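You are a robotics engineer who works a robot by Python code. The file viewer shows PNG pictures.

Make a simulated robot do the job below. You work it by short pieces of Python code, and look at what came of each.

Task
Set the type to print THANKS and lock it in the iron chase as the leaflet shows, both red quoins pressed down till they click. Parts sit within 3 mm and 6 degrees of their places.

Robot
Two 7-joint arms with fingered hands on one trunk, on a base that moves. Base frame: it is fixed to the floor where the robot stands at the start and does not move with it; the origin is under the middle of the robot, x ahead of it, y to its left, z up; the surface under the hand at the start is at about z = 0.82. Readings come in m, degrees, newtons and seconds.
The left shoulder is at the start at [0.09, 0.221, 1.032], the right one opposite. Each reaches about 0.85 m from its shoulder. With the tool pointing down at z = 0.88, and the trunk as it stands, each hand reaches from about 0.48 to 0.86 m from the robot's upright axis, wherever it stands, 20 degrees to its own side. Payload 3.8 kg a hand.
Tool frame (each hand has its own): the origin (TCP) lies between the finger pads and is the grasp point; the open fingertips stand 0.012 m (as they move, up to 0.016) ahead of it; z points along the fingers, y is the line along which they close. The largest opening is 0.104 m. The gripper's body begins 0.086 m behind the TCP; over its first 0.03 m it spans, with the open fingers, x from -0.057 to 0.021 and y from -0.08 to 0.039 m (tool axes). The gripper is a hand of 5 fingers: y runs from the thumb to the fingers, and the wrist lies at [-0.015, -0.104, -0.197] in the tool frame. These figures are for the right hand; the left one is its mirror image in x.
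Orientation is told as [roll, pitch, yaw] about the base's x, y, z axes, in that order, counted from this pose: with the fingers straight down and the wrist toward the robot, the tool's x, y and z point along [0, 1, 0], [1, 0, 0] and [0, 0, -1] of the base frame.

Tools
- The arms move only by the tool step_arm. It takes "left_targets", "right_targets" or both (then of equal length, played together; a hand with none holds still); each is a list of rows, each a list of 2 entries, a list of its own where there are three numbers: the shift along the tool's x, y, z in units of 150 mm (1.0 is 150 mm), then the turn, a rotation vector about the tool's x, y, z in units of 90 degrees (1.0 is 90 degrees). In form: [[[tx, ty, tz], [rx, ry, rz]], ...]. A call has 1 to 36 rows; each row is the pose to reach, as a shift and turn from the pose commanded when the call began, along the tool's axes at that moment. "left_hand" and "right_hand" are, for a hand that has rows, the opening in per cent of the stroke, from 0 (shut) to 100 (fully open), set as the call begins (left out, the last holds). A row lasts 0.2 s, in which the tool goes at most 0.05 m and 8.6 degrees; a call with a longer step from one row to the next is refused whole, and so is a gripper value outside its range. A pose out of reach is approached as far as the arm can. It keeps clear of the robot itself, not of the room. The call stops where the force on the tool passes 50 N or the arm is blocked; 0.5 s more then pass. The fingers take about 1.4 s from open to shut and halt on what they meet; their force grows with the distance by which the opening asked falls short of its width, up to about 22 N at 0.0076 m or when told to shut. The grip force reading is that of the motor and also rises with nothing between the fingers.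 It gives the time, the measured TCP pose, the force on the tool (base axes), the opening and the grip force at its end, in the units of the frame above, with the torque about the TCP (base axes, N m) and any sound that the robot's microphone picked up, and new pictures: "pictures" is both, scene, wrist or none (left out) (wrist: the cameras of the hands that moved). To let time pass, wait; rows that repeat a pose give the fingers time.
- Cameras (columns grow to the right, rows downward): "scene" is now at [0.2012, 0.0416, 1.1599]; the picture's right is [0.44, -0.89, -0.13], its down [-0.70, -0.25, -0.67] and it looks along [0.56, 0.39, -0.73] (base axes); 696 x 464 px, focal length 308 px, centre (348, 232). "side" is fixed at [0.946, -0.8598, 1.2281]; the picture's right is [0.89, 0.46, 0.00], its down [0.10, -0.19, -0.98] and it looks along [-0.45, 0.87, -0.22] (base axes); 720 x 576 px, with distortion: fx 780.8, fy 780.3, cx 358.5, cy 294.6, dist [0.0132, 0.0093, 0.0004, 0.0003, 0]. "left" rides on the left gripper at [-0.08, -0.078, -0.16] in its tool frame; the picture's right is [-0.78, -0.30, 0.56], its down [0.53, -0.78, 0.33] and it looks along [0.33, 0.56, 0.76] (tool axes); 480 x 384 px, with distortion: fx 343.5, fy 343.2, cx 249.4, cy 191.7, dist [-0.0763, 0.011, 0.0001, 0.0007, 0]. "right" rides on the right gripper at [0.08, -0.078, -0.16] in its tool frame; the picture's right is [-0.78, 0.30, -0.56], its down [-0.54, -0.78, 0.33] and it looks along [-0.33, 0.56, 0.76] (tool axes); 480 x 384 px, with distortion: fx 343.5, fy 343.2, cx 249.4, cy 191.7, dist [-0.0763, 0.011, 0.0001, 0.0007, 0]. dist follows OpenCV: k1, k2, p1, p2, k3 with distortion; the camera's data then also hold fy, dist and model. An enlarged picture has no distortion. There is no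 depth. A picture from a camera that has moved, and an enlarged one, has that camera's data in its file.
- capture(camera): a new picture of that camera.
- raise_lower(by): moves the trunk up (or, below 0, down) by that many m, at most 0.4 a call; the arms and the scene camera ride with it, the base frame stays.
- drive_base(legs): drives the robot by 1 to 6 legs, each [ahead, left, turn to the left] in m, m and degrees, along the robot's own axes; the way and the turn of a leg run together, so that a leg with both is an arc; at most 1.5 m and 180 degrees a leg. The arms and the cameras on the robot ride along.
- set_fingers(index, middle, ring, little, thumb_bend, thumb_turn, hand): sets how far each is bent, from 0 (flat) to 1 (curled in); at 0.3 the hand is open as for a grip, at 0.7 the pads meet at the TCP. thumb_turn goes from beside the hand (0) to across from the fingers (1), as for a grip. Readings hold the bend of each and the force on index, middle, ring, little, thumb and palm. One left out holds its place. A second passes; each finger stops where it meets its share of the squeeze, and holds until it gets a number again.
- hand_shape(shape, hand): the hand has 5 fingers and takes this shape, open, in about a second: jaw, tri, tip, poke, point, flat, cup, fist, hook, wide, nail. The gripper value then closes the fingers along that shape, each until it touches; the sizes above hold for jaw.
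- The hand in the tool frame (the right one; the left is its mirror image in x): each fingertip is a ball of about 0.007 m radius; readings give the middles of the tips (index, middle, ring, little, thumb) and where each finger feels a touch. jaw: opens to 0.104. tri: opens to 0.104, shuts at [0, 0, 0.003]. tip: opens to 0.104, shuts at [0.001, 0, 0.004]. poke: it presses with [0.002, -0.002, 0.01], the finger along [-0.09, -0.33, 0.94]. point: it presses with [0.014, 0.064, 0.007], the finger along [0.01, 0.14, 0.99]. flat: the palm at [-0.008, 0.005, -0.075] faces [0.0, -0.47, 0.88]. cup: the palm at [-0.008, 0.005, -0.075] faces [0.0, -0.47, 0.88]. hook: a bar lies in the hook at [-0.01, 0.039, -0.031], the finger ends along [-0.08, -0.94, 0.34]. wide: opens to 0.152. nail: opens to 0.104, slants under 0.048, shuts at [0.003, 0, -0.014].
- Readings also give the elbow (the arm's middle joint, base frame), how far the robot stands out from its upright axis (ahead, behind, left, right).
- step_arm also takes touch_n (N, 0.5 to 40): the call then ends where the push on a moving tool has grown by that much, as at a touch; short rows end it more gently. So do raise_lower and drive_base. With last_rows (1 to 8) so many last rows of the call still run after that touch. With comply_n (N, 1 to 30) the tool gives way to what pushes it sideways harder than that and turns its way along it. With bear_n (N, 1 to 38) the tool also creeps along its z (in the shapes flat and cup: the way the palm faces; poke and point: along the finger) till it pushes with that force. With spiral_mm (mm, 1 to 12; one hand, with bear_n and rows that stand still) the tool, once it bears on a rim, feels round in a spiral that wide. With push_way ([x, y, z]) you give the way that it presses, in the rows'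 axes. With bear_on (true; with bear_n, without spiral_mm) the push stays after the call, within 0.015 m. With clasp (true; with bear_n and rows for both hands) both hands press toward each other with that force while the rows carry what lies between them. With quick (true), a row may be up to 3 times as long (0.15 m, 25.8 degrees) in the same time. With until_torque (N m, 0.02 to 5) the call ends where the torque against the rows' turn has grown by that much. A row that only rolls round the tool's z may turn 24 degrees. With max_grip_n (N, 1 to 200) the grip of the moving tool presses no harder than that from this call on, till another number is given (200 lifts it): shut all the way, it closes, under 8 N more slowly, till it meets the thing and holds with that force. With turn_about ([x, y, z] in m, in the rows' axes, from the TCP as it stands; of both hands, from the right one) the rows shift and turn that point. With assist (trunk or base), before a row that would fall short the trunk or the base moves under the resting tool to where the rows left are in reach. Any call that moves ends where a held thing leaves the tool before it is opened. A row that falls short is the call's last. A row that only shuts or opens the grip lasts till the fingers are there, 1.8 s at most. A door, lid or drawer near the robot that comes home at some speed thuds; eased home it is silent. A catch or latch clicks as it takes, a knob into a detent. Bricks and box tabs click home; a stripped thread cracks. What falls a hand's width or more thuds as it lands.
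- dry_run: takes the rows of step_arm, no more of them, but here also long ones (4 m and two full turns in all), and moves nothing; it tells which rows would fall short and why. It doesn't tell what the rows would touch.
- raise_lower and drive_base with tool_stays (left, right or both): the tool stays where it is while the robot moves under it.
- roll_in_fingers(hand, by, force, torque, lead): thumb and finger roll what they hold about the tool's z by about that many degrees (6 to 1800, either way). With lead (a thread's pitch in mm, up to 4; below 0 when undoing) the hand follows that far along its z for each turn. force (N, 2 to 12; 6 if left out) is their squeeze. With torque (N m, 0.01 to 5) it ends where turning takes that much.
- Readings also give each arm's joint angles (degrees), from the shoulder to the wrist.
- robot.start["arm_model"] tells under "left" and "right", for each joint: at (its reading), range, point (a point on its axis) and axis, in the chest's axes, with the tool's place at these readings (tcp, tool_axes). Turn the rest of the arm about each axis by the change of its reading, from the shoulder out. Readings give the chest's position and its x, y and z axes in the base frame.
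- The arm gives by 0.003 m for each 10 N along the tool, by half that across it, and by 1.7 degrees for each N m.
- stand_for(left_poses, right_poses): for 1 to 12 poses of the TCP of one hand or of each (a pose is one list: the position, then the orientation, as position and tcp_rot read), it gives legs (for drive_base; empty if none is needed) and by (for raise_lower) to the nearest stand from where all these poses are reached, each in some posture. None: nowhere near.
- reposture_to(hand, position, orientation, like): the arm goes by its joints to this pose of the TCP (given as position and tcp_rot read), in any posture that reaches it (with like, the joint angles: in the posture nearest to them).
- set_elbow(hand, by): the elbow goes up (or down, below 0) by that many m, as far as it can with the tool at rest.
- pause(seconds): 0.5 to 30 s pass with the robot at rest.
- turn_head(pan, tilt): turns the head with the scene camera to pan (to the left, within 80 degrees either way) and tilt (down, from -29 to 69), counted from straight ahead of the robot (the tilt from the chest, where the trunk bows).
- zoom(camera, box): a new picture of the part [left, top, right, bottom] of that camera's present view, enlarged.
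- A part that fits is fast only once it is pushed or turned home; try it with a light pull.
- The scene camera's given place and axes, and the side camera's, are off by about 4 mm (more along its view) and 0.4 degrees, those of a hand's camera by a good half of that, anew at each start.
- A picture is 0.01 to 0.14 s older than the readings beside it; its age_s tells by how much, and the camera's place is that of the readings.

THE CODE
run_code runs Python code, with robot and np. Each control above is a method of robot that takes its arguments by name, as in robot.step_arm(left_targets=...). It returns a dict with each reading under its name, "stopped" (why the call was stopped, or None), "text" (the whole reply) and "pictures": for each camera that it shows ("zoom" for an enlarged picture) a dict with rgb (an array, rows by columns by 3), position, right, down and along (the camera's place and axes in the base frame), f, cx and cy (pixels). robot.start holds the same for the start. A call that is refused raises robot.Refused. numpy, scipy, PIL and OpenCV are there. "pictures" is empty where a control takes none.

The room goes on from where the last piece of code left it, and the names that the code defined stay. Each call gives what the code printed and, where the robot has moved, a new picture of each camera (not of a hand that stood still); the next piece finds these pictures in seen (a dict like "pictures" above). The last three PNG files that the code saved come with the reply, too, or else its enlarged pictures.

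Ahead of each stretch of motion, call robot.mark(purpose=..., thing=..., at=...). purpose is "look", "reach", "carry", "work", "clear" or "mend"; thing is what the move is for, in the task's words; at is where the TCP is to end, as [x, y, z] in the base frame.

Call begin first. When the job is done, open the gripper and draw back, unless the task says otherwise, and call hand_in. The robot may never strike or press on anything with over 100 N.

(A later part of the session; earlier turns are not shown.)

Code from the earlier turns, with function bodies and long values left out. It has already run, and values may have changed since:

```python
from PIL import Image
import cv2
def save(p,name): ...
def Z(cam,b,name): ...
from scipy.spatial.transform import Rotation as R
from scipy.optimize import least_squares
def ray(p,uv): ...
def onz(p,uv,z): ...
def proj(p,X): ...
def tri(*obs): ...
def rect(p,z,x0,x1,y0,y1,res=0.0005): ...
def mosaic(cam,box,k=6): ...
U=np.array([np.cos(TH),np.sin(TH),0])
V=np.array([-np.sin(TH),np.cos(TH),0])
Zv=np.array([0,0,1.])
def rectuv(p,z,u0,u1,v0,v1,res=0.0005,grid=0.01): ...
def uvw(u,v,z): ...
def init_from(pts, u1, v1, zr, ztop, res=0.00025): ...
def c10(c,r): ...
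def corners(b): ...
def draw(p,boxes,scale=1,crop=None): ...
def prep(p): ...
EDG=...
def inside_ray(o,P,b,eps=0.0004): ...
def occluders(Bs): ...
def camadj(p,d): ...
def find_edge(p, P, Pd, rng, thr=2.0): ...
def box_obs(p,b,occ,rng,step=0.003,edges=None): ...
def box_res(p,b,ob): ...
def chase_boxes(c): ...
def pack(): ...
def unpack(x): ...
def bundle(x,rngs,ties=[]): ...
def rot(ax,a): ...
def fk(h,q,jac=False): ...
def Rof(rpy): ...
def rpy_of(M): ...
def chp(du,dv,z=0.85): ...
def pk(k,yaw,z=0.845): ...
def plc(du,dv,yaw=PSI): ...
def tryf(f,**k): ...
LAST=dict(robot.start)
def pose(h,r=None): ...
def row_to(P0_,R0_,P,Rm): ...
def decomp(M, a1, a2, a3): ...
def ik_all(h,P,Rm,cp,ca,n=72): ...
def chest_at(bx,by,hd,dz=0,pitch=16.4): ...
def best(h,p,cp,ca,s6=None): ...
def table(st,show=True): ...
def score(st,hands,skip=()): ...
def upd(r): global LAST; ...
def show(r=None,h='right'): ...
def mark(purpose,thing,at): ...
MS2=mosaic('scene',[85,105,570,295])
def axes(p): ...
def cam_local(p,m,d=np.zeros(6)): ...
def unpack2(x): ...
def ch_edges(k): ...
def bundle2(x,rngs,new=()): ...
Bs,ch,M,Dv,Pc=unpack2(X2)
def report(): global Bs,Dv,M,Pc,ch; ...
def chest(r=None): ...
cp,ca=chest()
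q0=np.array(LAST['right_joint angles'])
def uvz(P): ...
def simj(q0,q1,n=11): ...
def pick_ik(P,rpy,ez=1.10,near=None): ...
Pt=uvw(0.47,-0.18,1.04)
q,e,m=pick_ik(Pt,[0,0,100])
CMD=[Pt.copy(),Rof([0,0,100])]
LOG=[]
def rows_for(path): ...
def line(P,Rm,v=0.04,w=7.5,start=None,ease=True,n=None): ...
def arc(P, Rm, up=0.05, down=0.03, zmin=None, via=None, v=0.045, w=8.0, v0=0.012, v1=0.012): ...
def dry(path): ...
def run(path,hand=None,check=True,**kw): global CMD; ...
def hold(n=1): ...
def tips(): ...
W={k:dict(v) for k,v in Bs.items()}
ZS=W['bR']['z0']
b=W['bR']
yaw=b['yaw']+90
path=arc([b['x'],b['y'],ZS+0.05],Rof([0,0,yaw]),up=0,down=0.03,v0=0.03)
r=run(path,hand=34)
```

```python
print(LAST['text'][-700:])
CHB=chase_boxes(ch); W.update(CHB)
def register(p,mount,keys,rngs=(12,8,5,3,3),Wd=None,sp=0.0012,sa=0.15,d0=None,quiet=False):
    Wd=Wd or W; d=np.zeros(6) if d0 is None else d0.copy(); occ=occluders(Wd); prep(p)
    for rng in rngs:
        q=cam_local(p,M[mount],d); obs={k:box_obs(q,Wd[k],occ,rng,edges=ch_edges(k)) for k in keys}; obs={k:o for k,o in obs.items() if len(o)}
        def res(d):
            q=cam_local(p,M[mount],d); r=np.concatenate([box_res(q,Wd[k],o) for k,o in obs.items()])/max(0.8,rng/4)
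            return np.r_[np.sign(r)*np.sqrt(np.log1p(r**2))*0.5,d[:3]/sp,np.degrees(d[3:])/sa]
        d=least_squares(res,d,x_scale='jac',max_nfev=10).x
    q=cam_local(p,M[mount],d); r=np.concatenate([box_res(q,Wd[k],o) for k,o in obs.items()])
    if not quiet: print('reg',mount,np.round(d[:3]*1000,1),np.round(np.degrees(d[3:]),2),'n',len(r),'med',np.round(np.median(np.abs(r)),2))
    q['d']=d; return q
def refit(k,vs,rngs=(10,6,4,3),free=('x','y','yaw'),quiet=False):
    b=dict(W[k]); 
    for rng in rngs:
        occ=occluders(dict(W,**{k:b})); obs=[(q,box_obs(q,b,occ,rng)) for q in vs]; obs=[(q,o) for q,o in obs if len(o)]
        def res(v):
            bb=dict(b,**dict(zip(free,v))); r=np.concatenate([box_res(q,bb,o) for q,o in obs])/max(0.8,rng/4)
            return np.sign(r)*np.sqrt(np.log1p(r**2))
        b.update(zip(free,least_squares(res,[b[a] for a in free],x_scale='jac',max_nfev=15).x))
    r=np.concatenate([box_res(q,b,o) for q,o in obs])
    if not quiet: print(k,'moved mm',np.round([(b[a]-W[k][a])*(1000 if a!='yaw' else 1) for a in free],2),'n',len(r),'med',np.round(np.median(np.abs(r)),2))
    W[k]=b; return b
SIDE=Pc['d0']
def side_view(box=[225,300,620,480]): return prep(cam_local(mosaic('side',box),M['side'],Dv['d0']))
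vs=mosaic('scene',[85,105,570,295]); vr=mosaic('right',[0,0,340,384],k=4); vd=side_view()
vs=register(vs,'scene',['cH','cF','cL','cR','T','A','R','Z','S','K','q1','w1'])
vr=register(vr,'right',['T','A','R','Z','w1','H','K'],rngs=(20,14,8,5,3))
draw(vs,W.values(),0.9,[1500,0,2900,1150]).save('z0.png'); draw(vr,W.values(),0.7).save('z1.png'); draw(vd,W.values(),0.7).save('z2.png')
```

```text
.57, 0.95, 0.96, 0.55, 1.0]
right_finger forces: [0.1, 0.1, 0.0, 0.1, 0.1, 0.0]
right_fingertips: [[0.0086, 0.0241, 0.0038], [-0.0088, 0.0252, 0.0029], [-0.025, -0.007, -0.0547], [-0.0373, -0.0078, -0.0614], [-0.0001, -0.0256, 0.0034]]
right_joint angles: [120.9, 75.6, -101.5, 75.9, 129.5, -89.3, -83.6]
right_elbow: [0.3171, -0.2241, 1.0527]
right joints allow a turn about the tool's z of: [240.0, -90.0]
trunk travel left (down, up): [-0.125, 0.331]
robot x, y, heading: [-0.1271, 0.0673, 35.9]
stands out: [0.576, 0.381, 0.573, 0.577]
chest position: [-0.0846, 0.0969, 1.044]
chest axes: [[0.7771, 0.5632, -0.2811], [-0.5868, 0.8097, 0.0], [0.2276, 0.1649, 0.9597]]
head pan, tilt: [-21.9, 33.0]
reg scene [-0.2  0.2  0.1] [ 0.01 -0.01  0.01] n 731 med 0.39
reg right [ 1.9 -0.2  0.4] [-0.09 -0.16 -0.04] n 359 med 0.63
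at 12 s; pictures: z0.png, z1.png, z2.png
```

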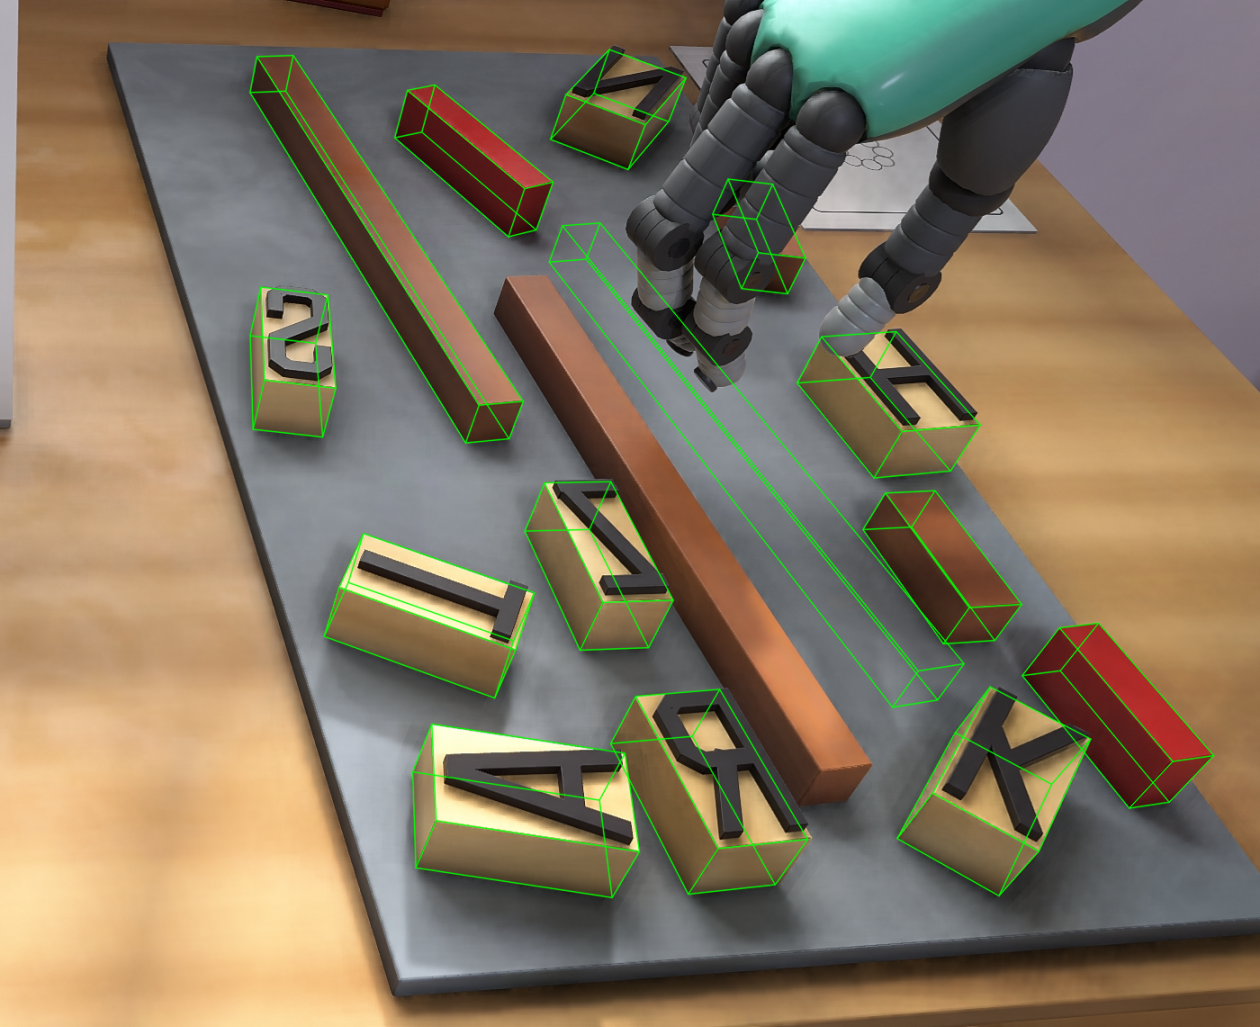

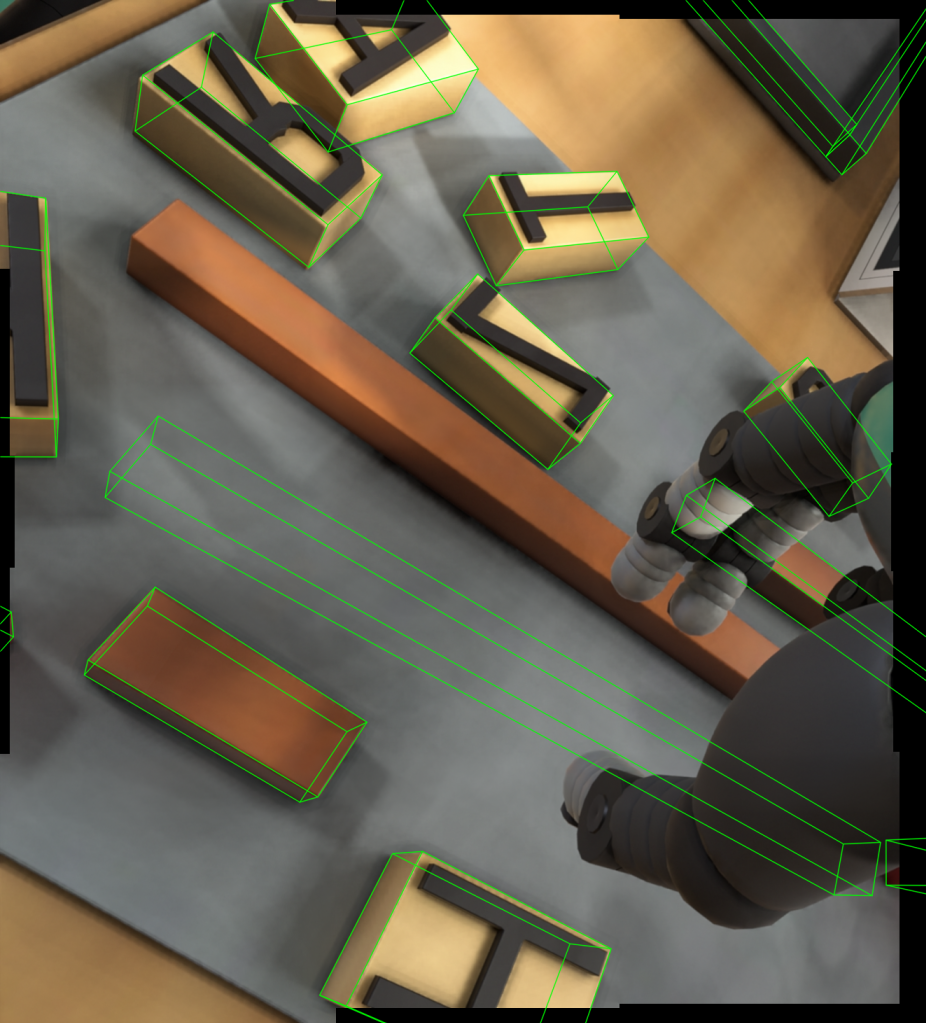

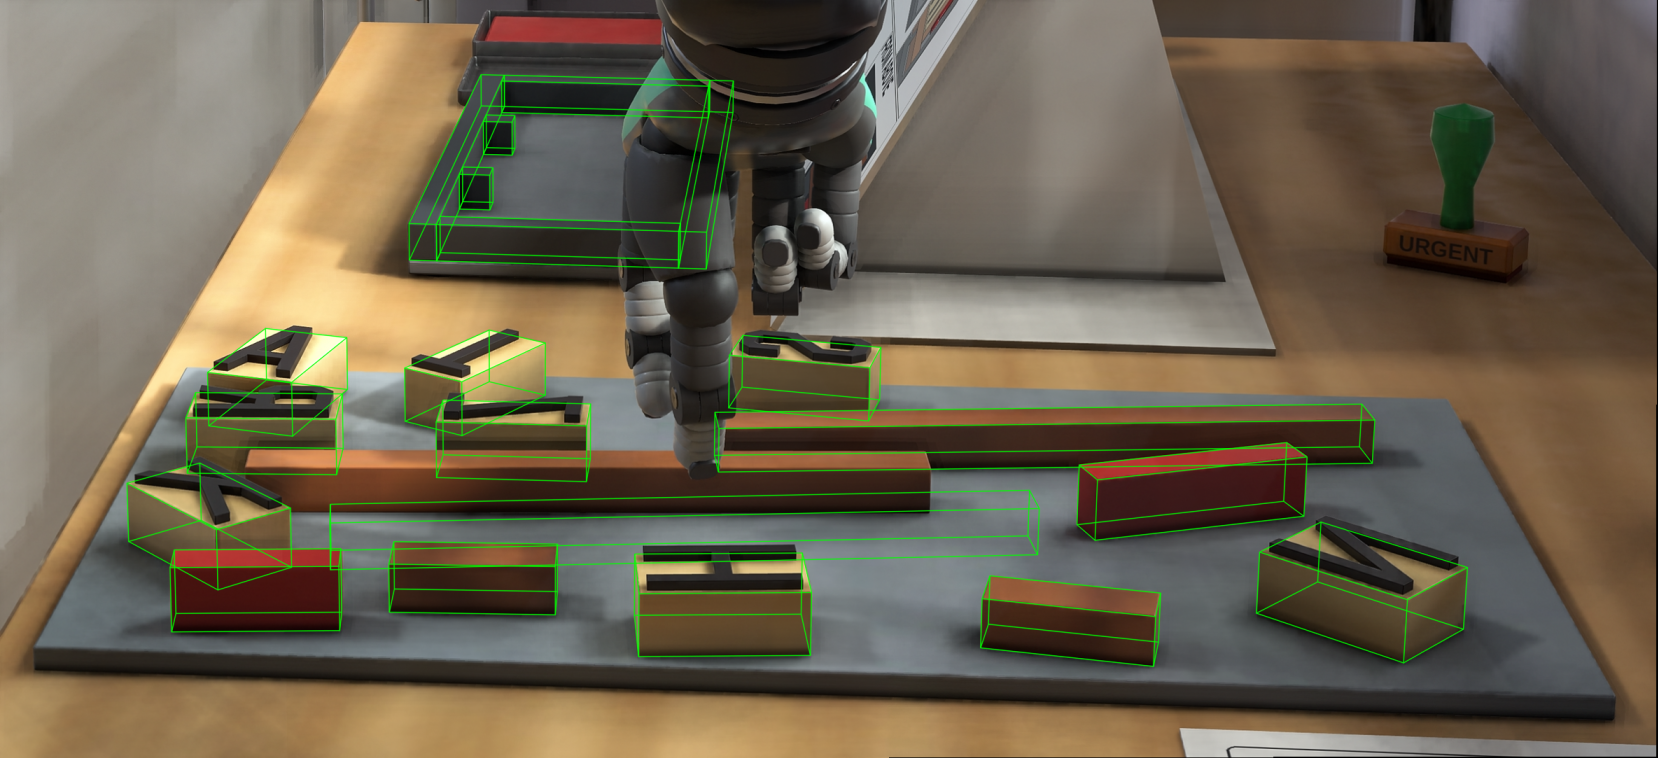

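```python
def cpx(c,r,sc,crop=(0,0)): return (c/sc+crop[0],r/sc+crop[1])
a=[onz(vs,cpx(c,r,0.9,(1500,0)),ZS+0.0156) for c,r in[(820,772),(871,765),(508,277),(549,276)]]
n_=(a[0]+a[1])/2; f_=(a[2]+a[3])/2
W['bR'].update(x=(n_+f_)[0]/2,y=(n_+f_)[1]/2,yaw=np.degrees(np.arctan2(*(f_-n_)[[1,0]])))
print(refit('bR',[vs,vr,vd],rngs=(6,4,3)))
def local(k,P):
    b=W[k]; a=np.radians(b['yaw']); d=np.atleast_2d(P)-[b['x'],b['y'],b['z0']]
    return np.c_[d[:,0]*np.cos(a)+d[:,1]*np.sin(a),-d[:,0]*np.sin(a)+d[:,1]*np.cos(a),d[:,2]]
print(local('bR',corners(W['Z'])[:4])*1000); print(local('bR',corners(W['bL'])[:4])*1000)
def tips_w(src=None):
    P,Rm=src or CMD; return P+tips()[[0,1,4]]@Rm.T
def view(q,center,half,size=640,boxes=None,balls=None):
    c=proj(q,center)[0]; hp=half*q['f']/((np.array(center)-q['position'])@q['along']); s=size/(2*hp)
    im=cv2.warpAffine(q['rgb'],np.array([[s,0,size/2-0.5-s*(c[0]-0.5)],[0,s,size/2-0.5-s*(c[1]-0.5)]]),(size,size),flags=cv2.INTER_CUBIC)
    tp=lambda X:((proj(q,X)-c)*s+size/2-0.5)
    for b in boxes or []:
        C=corners(b); cc=tp(C)
        for i,j,_ in EDG:
            if inside_ray(q['position'],((C[i]+C[j])/2)[None],b)[0]: continue
            cv2.line(im,tuple((cc[i]*16).astype(int)),tuple((cc[j]*16).astype(int)),(0,255,0),1,cv2.LINE_AA,4)
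    for X in ([] if balls is None else balls):
        d=X-q['position']; d/=np.linalg.norm(d); e1=np.cross(d,Zv+0.01); e1/=np.linalg.norm(e1); e2=np.cross(d,e1); t=np.linspace(0,2*np.pi,40)
        cv2.polylines(im,[(tp(X+0.007*(np.outer(np.cos(t),e1)+np.outer(np.sin(t),e2)))*16).astype(np.int32)],True,(255,0,255),1,cv2.LINE_AA,4)
    return im
def sheet(ims,name): Image.fromarray(np.concatenate(ims,1)).save(name)
sheet([view(q,CMD[0],0.04,560,balls=tips_w()) for q in(vs,vr,vd)],'z0.png')
```

```text
bR moved mm [0.34 0.19 0.34] n 169 med 0.4
{'x': np.float64(0.48977251474425826), 'y': np.float64(0.04948893577284788), 'yaw': np.float64(26.975797191914154), 'L': np.float64(0.223994922490024), 'W': np.float64(0.015669022461677406), 'z0': np.float64(0.8266546289252283), 'h': np.float64(0.01560192486730325)}
[[-50.8976  23.3988   0.    ]
 [ -0.3495  19.9605   0.    ]
 [  1.1077  41.3825   0.    ]
 [-49.4405  44.8208   0.    ]]
[[ 44.4191  29.1092   0.    ]
 [268.1529  38.6949   0.    ]
 [267.4794  54.4151   0.    ]
 [ 43.7456  44.8293   0.    ]]
at 12 s; pictures: z0.png
```

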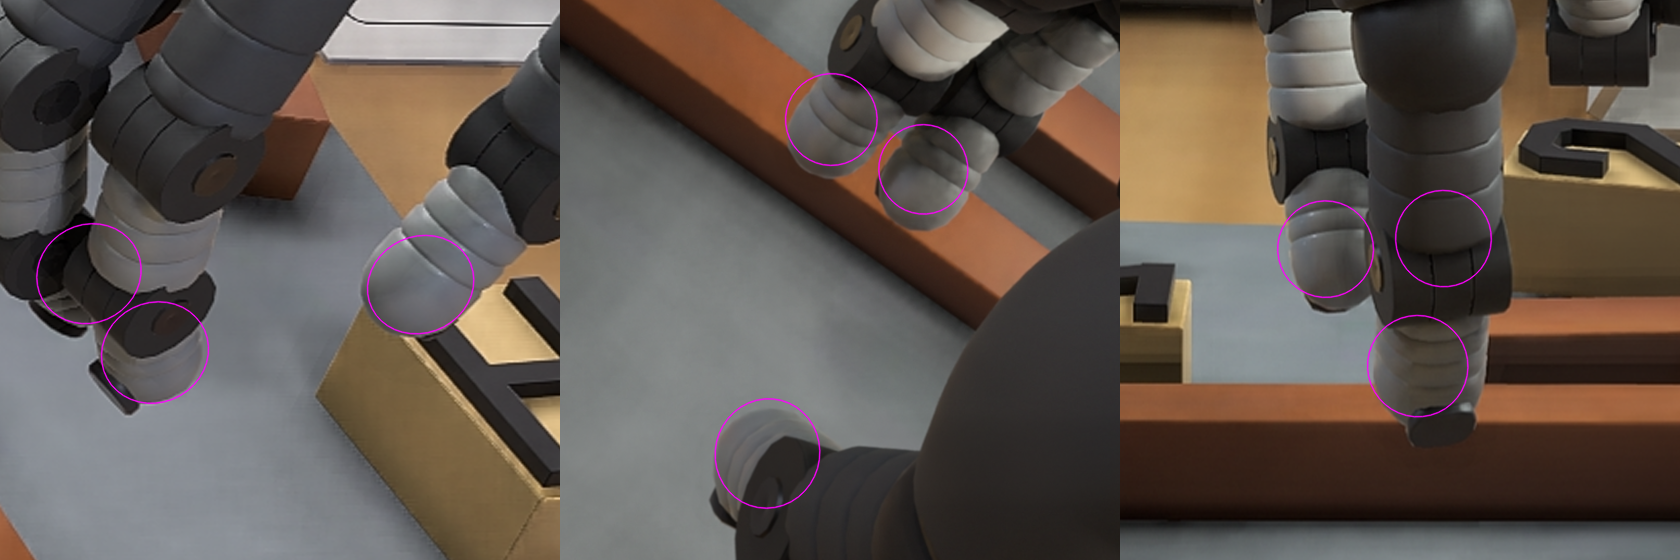

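```python
def dirv(a): return np.array([np.cos(np.radians(a)),np.sin(np.radians(a)),0])
b=W['bR']; G=np.array([b['x'],b['y'],ZS+0.016])+0.021*dirv(b['yaw']); Rg=Rof([0,0,b['yaw']+90])
mark('reach','long wooden bar for the head of the chase',G)
p1=line(G+[0,0,0.028],Rg,v=0.022); p2=line(G,Rg,v=0.014,start=p1[-1])
r=run(p1+p2,hand=30)
def look(center=None,half=0.05,sc=True,sd=True,keys=None,rkeys=None,rbox=[0,0,340,384]):
    global vs,vr,vd
    center=CMD[0] if center is None else center
    keys=keys or [k for k in W if k not in('lL','lR')]
    vs=register(mosaic('scene',[85,105,570,295]),'scene',keys,rngs=(8,5,3,3))
    vr=register(mosaic('right',rbox,k=4),'right',rkeys or keys,rngs=(24,16,10,6,4,3))
    c=proj(SIDE,center)[0]; c=(c-[SIDE['cx'],SIDE['cy']])/6+[358.5,294.6]
    vd=side_view([c[0]-100,c[1]-60,c[0]+100,c[1]+60])
look(rkeys=['T','A','R','Z','w1','H','K','bR','q1'])
sheet([view(q,CMD[0],0.04,560,balls=tips_w(),boxes=[W['bR']]) for q in(vs,vr,vd)],'z0.png')
```

```text
t 13.7 cmd [0.5085 0.059  0.8427] [  0.   0. 117.] err mm [ 1.4  1.5 -0.4] [-0.  -0.1 -0.2] F [0.2, 0.6, -0.2] M [-0.01, -0.07, 0.01] open 0.0305 grip 0.0 ff [0.0, 0.0, 0.1, 0.0, 0.0, 0.1] ["right joints allow a turn about the tool's z of: [230.0, -110.0]"]
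reg scene [-0.2  0.3  0.2] [0. 0. 0.] n 1041 med 0.34
reg right [ 2.1 -0.2  1.2] [-0.07 -0.11  0.02] n 303 med 0.59
at 14 s; pictures: scene, right, side, z0.png
```

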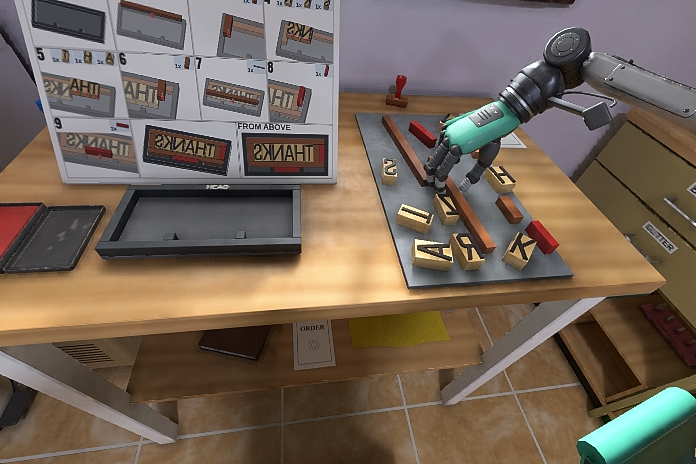

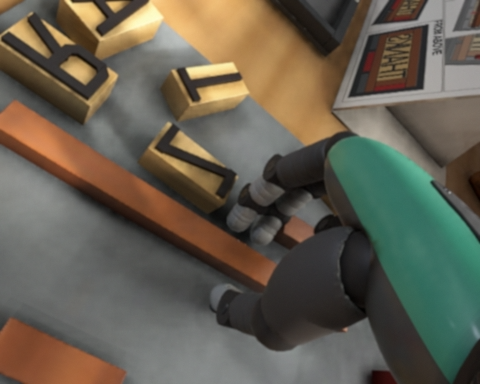

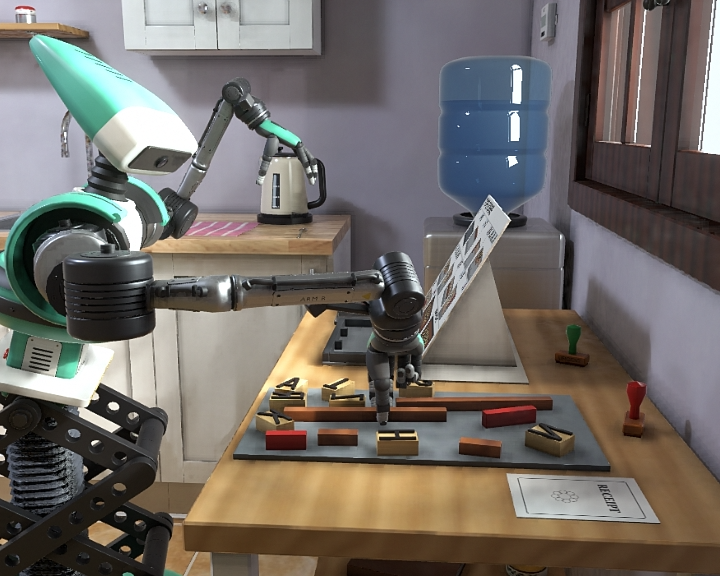

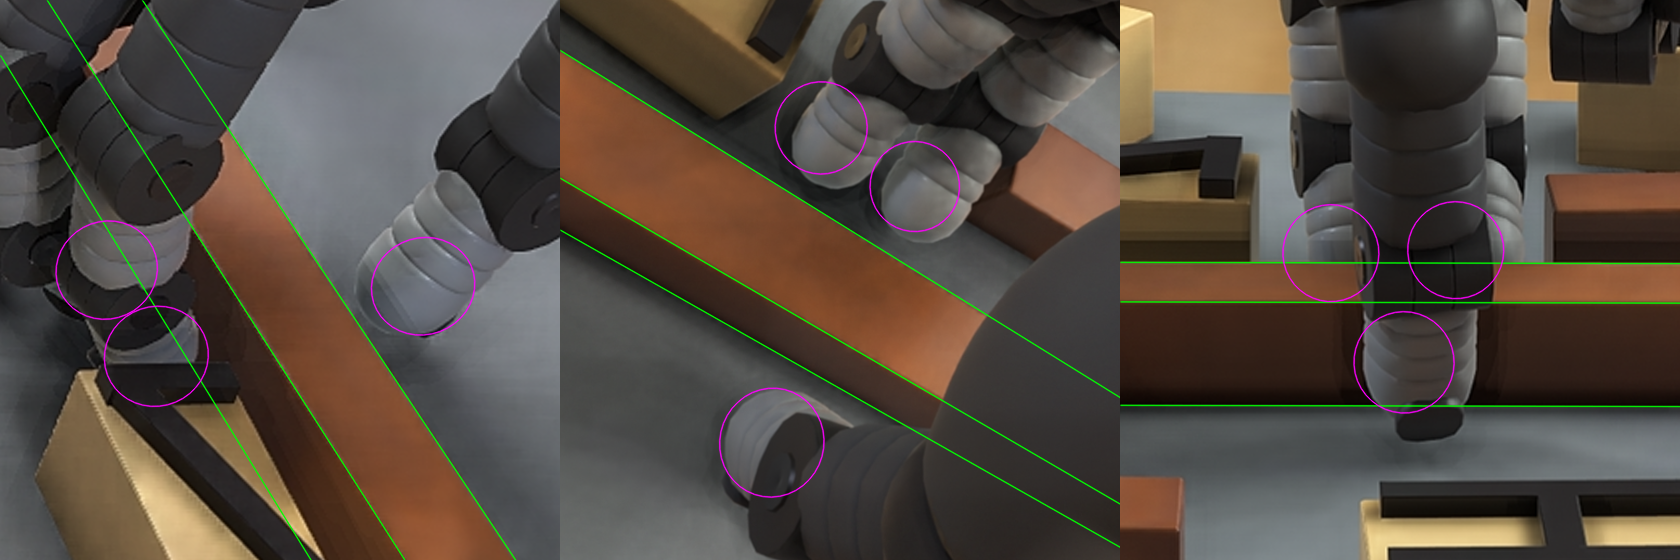

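```python
r=run(hold(1),hand=0,max_grip_n=10); print(tips())
CH=ch.copy(); PSI=CH[2]; E=dirv(PSI); Nn=dirv(PSI+90); ZF=CH[6]-CH[7]
def chp(du,dv,h=0.0): return np.array([CH[0],CH[1],ZF+h])+du*E+dv*Nn
def chl(P):
    d=np.atleast_2d(P)-chp(0,0); return np.c_[d@E,d@Nn,d[:,2]]
OFF=np.array([0.002,0,0])  # picture world minus arm readings
assert 0.010<r['right_opening']<0.018
Gt=chp(0.039,-0.023,0.016+0.0156+0.008)-OFF
mark('carry','long wooden bar for the head of the chase',chp(0.0414,-0.023,0.028))
path=arc(Gt,Rof([0,0,PSI]),up=0.055,down=0.02,via=-0.04*U,v=0.04,w=7,v0=0.008); print(len(path))
r=run(path); print(tips(),r['right_joint angles'])
```

```text
t 15.0 cmd [0.5085 0.059  0.8427] [  0.   0. 117.] err mm [1.4 1.3 0. ] [-0.  -0.1 -0.2] F [0.3, -0.4, 0.1] M [-0.01, 0.01, 0.03] open 0.0116 grip 9.3 ff [2.7, 4.2, 0.0, 0.0, 6.8, 0.2] ["right joints allow a turn about the tool's z of: [230.0, -110.0]"]
[[ 0.0089  0.014   0.0049]
 [-0.0088  0.0127  0.0037]
 [-0.0249 -0.0066 -0.0567]
 [-0.0363 -0.0088 -0.0625]
 [ 0.0006 -0.0132  0.0036]]
17
t 18.9 cmd [0.3579 0.3864 0.8661] [ 0.   0.  21.7] err mm [ 0.6  0.4 -0.8] [0.  0.  0.1] F [-0.8, -0.4, -0.4] M [0.0, 0.01, 0.01] open 0.011 grip 9.9 ff [4.0, 5.3, 0.1, 0.1, 9.1, 0.0] ["right joints allow a turn about the tool's z of: [110.0, -170.0]"]
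[[ 0.0089  0.014   0.0049]
 [-0.0085  0.013   0.0041]
 [-0.0253 -0.004  -0.0658]
 [-0.0371 -0.0061 -0.0709]
 [ 0.0006 -0.0132  0.0036]] [127.2, 24.1, -106.9, 101.8, 69.3, -79.3, 94.9]
at 19 s; pictures: scene, right, side
```

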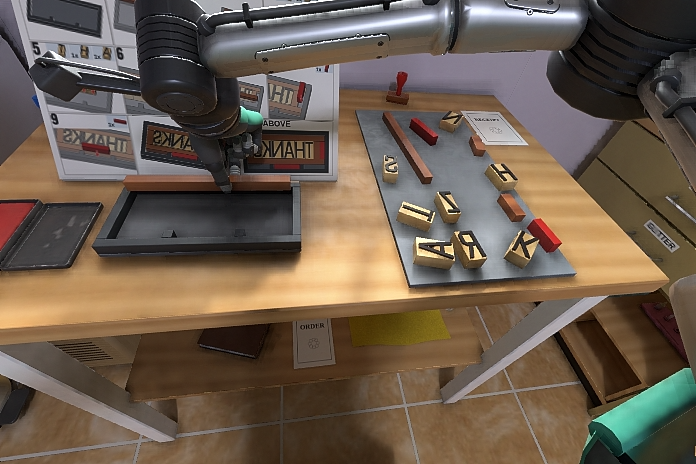

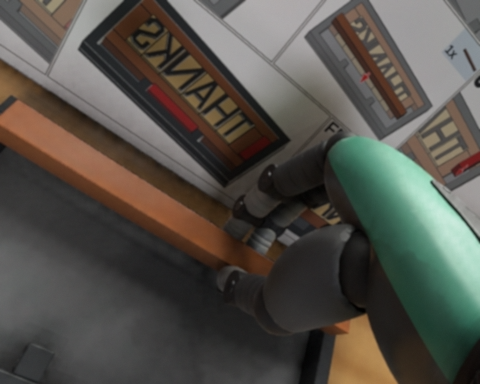

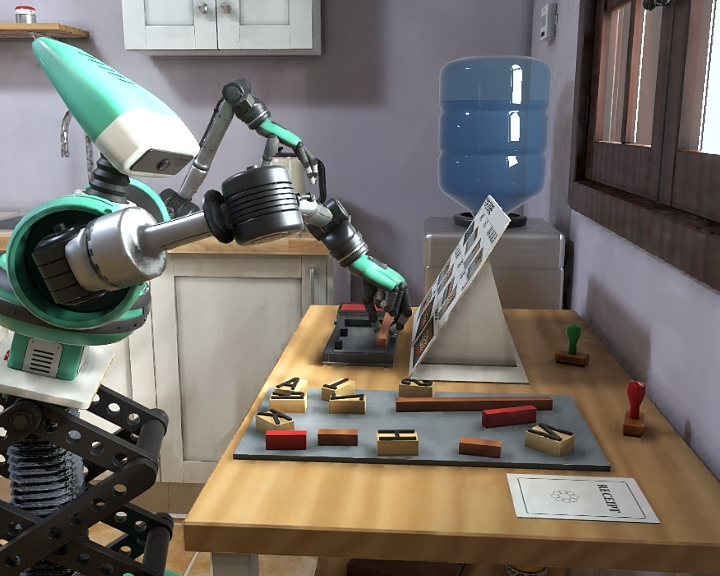

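```python
def bR_(b): return R.from_euler('xyz',[b.get('rx',0),b.get('ry',0),b['yaw']],degrees=True).as_matrix()
def bC_(b): return np.array([b['x'],b['y'],b['z0']+b['h']/2])
SG=np.array([(sx,sy,k) for k in(-1,1) for sx,sy in((-1,-1),(1,-1),(1,1),(-1,1))])/2
def corners(b): return bC_(b)+(SG*[b['L'],b['W'],b['h']])@bR_(b).T
def inside_ray(o,P,b,eps=0.0004):
    Mx=bR_(b).T; hs=np.array([b['L'],b['W'],b['h']])/2-eps
    o2=Mx@(o-bC_(b)); d=(P-o)@Mx.T; d=np.where(np.abs(d)<1e-9,1e-9,d)
    t1=(-hs-o2)/d; t2=(hs-o2)/d; tn=np.minimum(t1,t2).max(1); tf=np.maximum(t1,t2).min(1)
    return (tn<tf)&(tn<1)&(tf>0)
def moved(b,A,Bp):
    # the box b, carried from tool pose A to tool pose Bp
    dR=Bp[1]@A[1].T; c=Bp[0]+dR@(bC_(b)-A[0]); e=R.from_matrix(dR@bR_(b)).as_euler('xyz',degrees=True)
    return dict(b,x=c[0],y=c[1],z0=c[2]-b['h']/2,rx=e[0],ry=e[1],yaw=e[2])
F6=('x','y','z0','yaw','rx','ry')
def refit(k,vs,rngs=(10,6,4,3),free=('x','y','yaw'),quiet=False):
    b=dict({'rx':0.,'ry':0.},**W[k]); b0=dict(b)
    for rng in rngs:
        occ=occluders(dict(W,**{k:b})); obs=[(q,box_obs(q,b,occ,rng*q.get('k',1))) for q in vs]; obs=[(q,o) for q,o in obs if len(o)]
        def res(v):
            bb=dict(b,**dict(zip(free,v))); r=np.concatenate([box_res(q,bb,o)/q.get('k',1) for q,o in obs])/max(0.8,rng/4)
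            return np.sign(r)*np.sqrt(np.log1p(r**2))
        b.update(zip(free,least_squares(res,[b[a] for a in free],x_scale='jac',max_nfev=15).x))
    if not quiet: print(k,'shift',np.round([(b[a]-b0[a])*(1000 if a in('x','y','z0') else 1) for a in free],2),[(len(o),round(float(np.median(np.abs(box_res(q,b,o)))),2)) for q,o in obs])
    W[k]=b; return b
def where(k):
    b=W[k]; C=chl(corners(b))*1000; c=chl(bC_(b))[0]*1000
    print(f"{k}: du {c[0]:.1f} dv {c[1]:.1f} yaw {(b['yaw']-PSI+180)%360-180:.1f} rx {b.get('rx',0):.1f} ry {b.get('ry',0):.1f} | u {C[:,0].min():.1f}..{C[:,0].max():.1f} v {C[:,1].min():.1f}..{C[:,1].max():.1f} bottom {C[:4,2].min():.1f}..{C[:4,2].max():.1f}")
print('inner half sizes',CH[4]/2-CH[5],CH[3]/2-CH[5])
W['bR']=moved(W['bR'],(G+OFF,Rg),(CMD[0]+OFF,CMD[1]))
CK=['cH','cF','cL','cR','lL','lR']
def lookc(rbox=[0,60,370,384],extra=[]):
    global vs,vr,vd
    vs=register(mosaic('scene',[85,105,570,295]),'scene',[k for k in W if k in CK+['Z','R']+extra],rngs=(8,5,3,3))
    vr=register(mosaic('right',rbox,k=4),'right',CK+extra,rngs=(24,16,10,6,4,3)); vr['k']=2
    vd=side_view([310,295,430,391])
lookc()
refit('bR',[vs,vd],rngs=(16,10,6,4,3),free=F6); where('bR')
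draw(vs,[W[k] for k in CK+['bR']],1,[0,300,1400,950]).save('z0.png'); draw(vr,[W[k] for k in CK+['bR']],0.7).save('z1.png'); Image.fromarray(view(vd,chp(0,0,0.02),0.08,800,boxes=[W['bR']],balls=tips_w()+OFF)).save('z2.png')
```

```text
inner half sizes 0.049576781788173874 0.11307860294592269
reg scene [ 0.1  1.1 -0.2] [-0.04  0.   -0.03] n 316 med 0.5
reg right [0.3 1.4 0.8] [ 0.03 -0.05 -0.  ] n 55 med 0.67
bR shift [-0.25  2.03 -1.39 -0.82 -2.82 -1.16] [(70, 0.39), (64, 0.43)]
bR: du 40.4 dv 1.8 yaw -90.8 rx -2.8 ry -1.2 | u 30.6..50.2 v -110.5..114.0 bottom 19.6..24.9
at 19 s; pictures: z0.png, z1.png, z2.png
```

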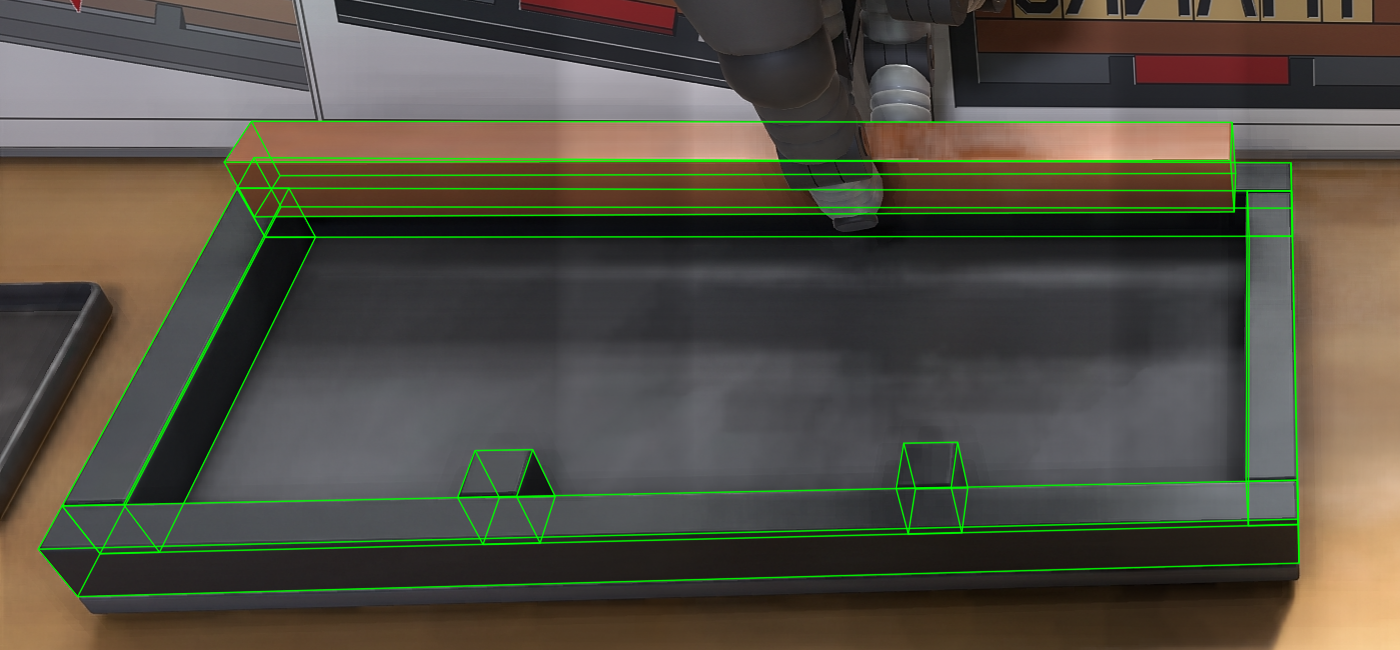

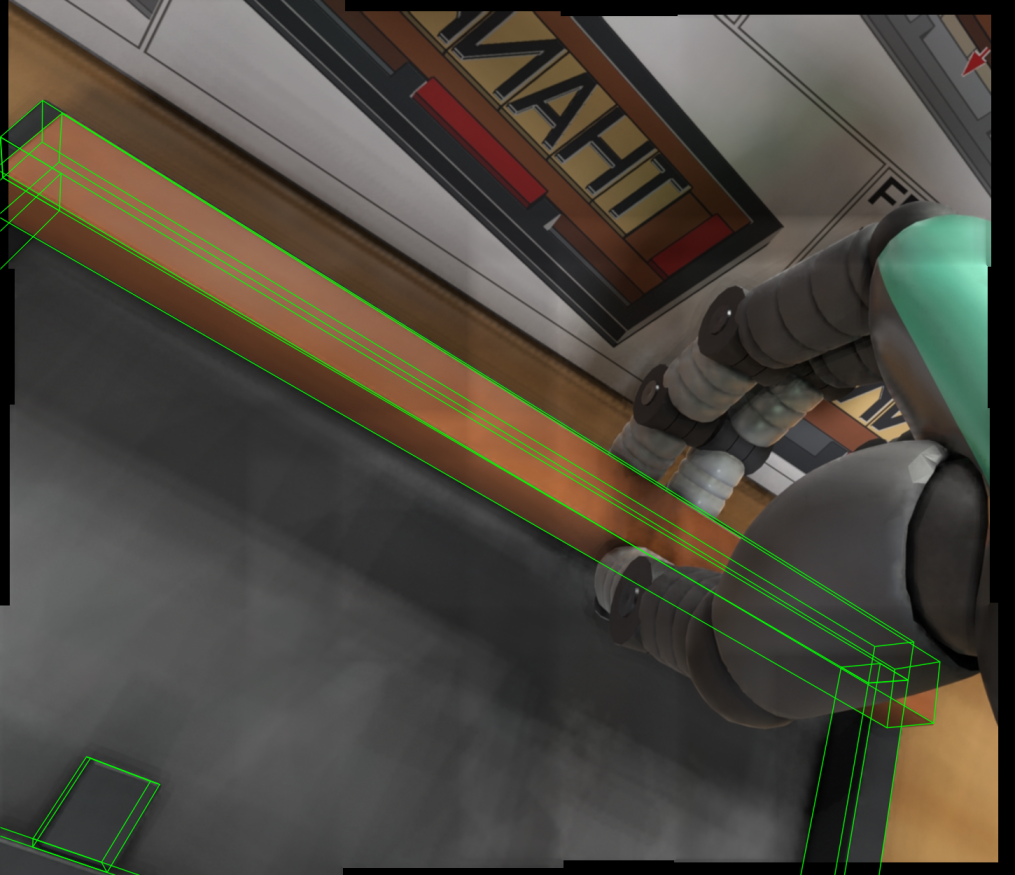

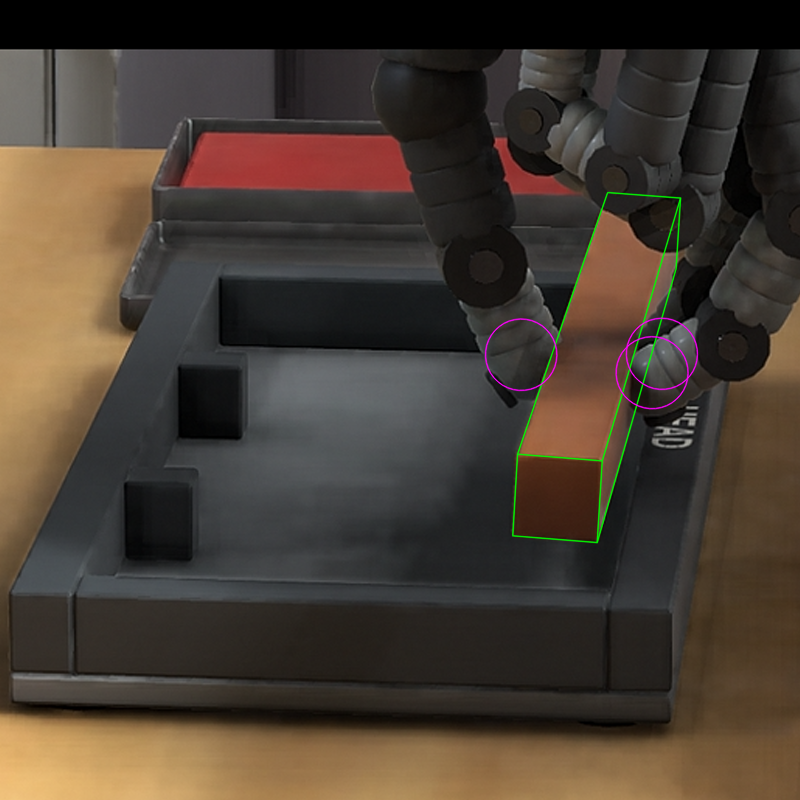

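```python
def tool_for(k,du,dv,bottom,yaw,rx=0,ry=0,cmd=None,level=1.0):
    # the tool pose that brings the held part k to this place in the chase
    cmd=cmd or CMD; b=W[k]
    rx=rx+(1-level)*b.get('rx',0); ry=ry+(1-level)*b.get('ry',0)
    dR=R.from_euler('xyz',[rx,ry,PSI+yaw],degrees=True).as_matrix()@bR_(b).T
    return chp(du,dv,bottom+b['h']/2)+dR@(cmd[0]+OFF-bC_(b))-OFF, dR@cmd[1]
def carry(k,path,**kw):
    A=(CMD[0]+OFF,CMD[1]); r=run(path,**kw); W[k]=moved(W[k],A,(CMD[0]+OFF,CMD[1])); return r
a=tool_for('bR',0.0408,0,0.0185,-90); b=tool_for('bR',0.0410,0,0.0135,-90)
mark('carry','long wooden bar for the head of the chase',b[0])
r=carry('bR',line(*a,n=2,ease=False)+[a]+line(*b,start=a,n=2,ease=False))
lookc()
refit('bR',[vs,vd],rngs=(8,6,4,3),free=F6); where('bR')
draw(vs,[W[k] for k in ['bR']],1,[0,300,1400,950]).save('z0.png'); Image.fromarray(view(vd,chp(0,0,0.02),0.08,800,boxes=[W['bR']])).save('z2.png')
```

```text
t 20.2 cmd [0.3591 0.3848 0.8568] [ 1.1 -2.8 22.5] err mm [ 0.5 -1.5 -0.3] [-0.   0.  -0.3] F [-0.6, 0.3, -0.8] M [0.0, 0.02, 0.01] open 0.0099 grip 10.3 ff [4.4, 4.9, 0.0, 0.0, 9.3, 0.1] ["right joints allow a turn about the tool's z of: [120.0, -190.0]"]
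reg scene [-0.4  0.6 -0. ] [-0.02 -0.04 -0.03] n 311 med 0.44
reg right [-0.2  1.2  1.2] [ 0.06 -0.02 -0.07] n 47 med 0.44
bR shift [-0.34 -0.13  1.78 -0.89 -0.2   0.72] [(69, 0.3), (57, 0.65)]
bR: du 40.6 dv 0.0 yaw -90.9 rx -0.2 ry 0.7 | u 31.0..50.2 v -112.2..112.2 bottom 13.8..16.7
at 20 s; pictures: scene, right, side, z0.png, z2.png
```

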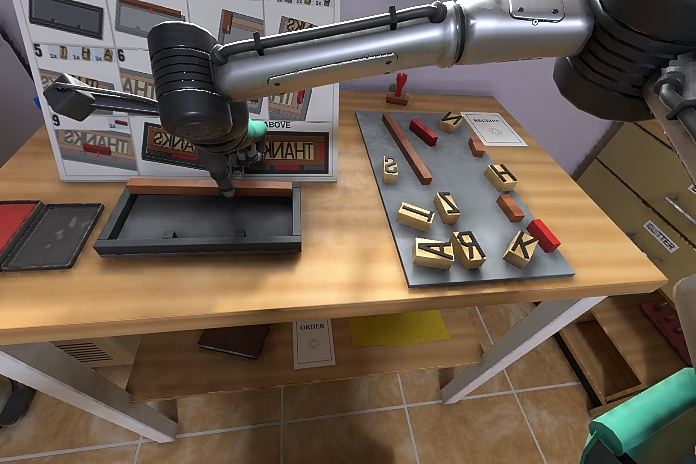

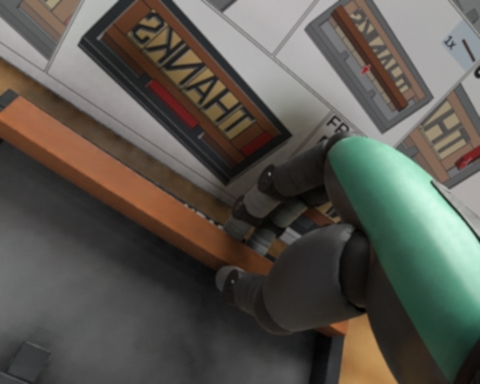

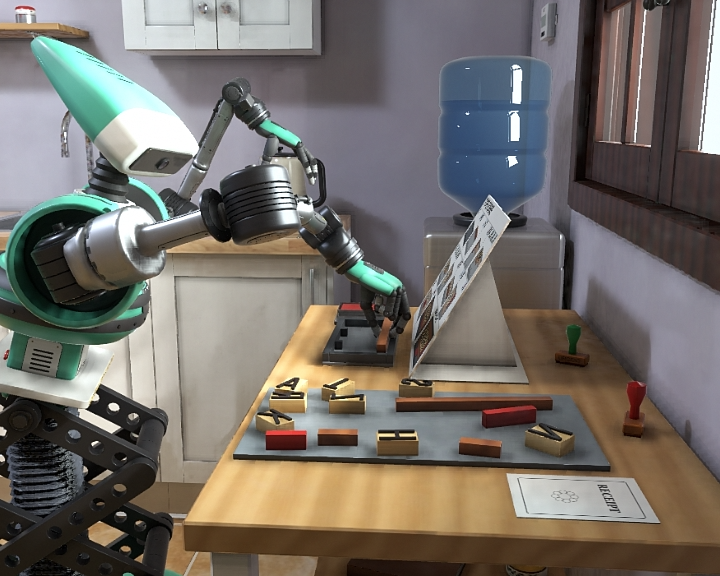

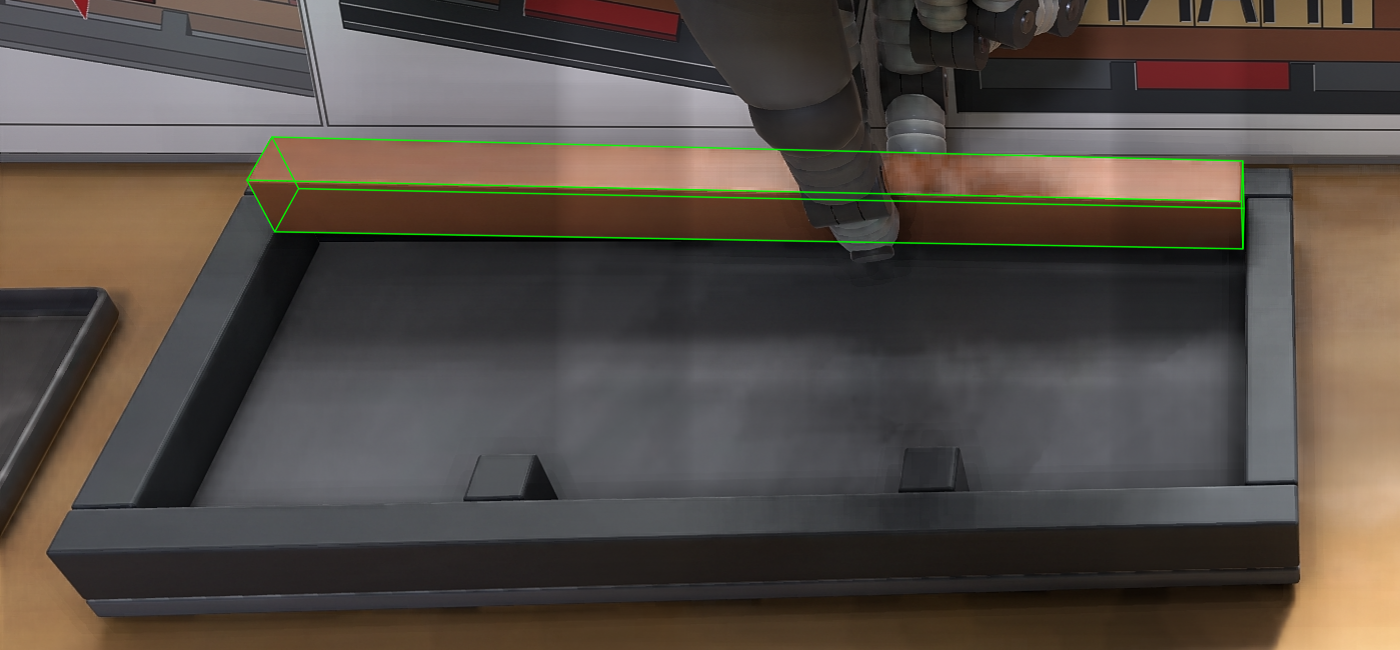

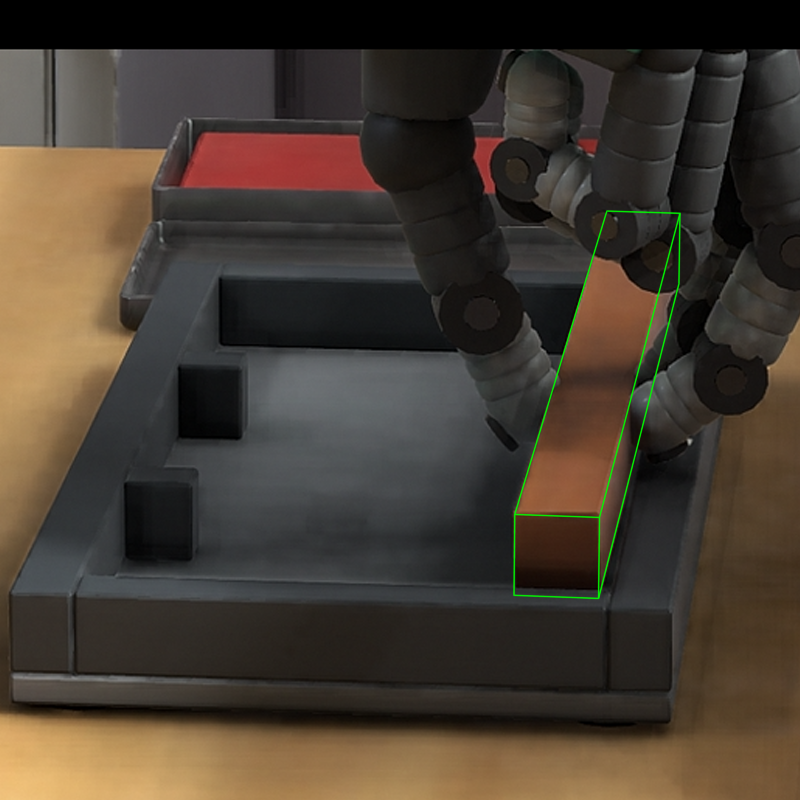

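```python
a=tool_for('bR',0.0402,0,0.0140,-89.8,ry=-0.3)
r=carry('bR',line(*a,n=2,ease=False))
lookc()
refit('bR',[vs,vd],rngs=(8,6,4,3),free=F6); where('bR')
draw(vs,[W[k] for k in ['bR']],1,[0,300,1400,950]).save('z0.png'); Image.fromarray(view(vd,chp(0,0,0.02),0.08,800)).save('z2.png')
```

```text
t 21.0 cmd [0.3591 0.3849 0.856 ] [ 0.1 -3.  23.7] err mm [ 0.3  0.4 -0.8] [-0.1 -0.1 -0.3] F [-0.2, 0.7, -0.7] M [-0.01, -0.03, -0.01] open 0.0098 grip 9.8 ff [4.3, 5.0, 0.0, 0.1, 9.3, 0.0] ["right joints allow a turn about the tool's z of: [120.0, -180.0]"]
reg scene [-0.5  0.7 -0.1] [-0.02 -0.05 -0.02] n 311 med 0.47
reg right [-0.4  1.8  0.7] [ 0.02 -0.03 -0.03] n 50 med 0.32
bR shift [ 0.1   0.15 -1.35 -0.28  0.41 -0.82] [(68, 0.39), (64, 0.53)]
bR: du 40.4 dv 0.1 yaw -90.1 rx 0.4 ry -1.1 | u 32.3..48.4 v -112.0..112.2 bottom 10.4..14.9
at 21 s; pictures: scene, side, z0.png, z2.png
```

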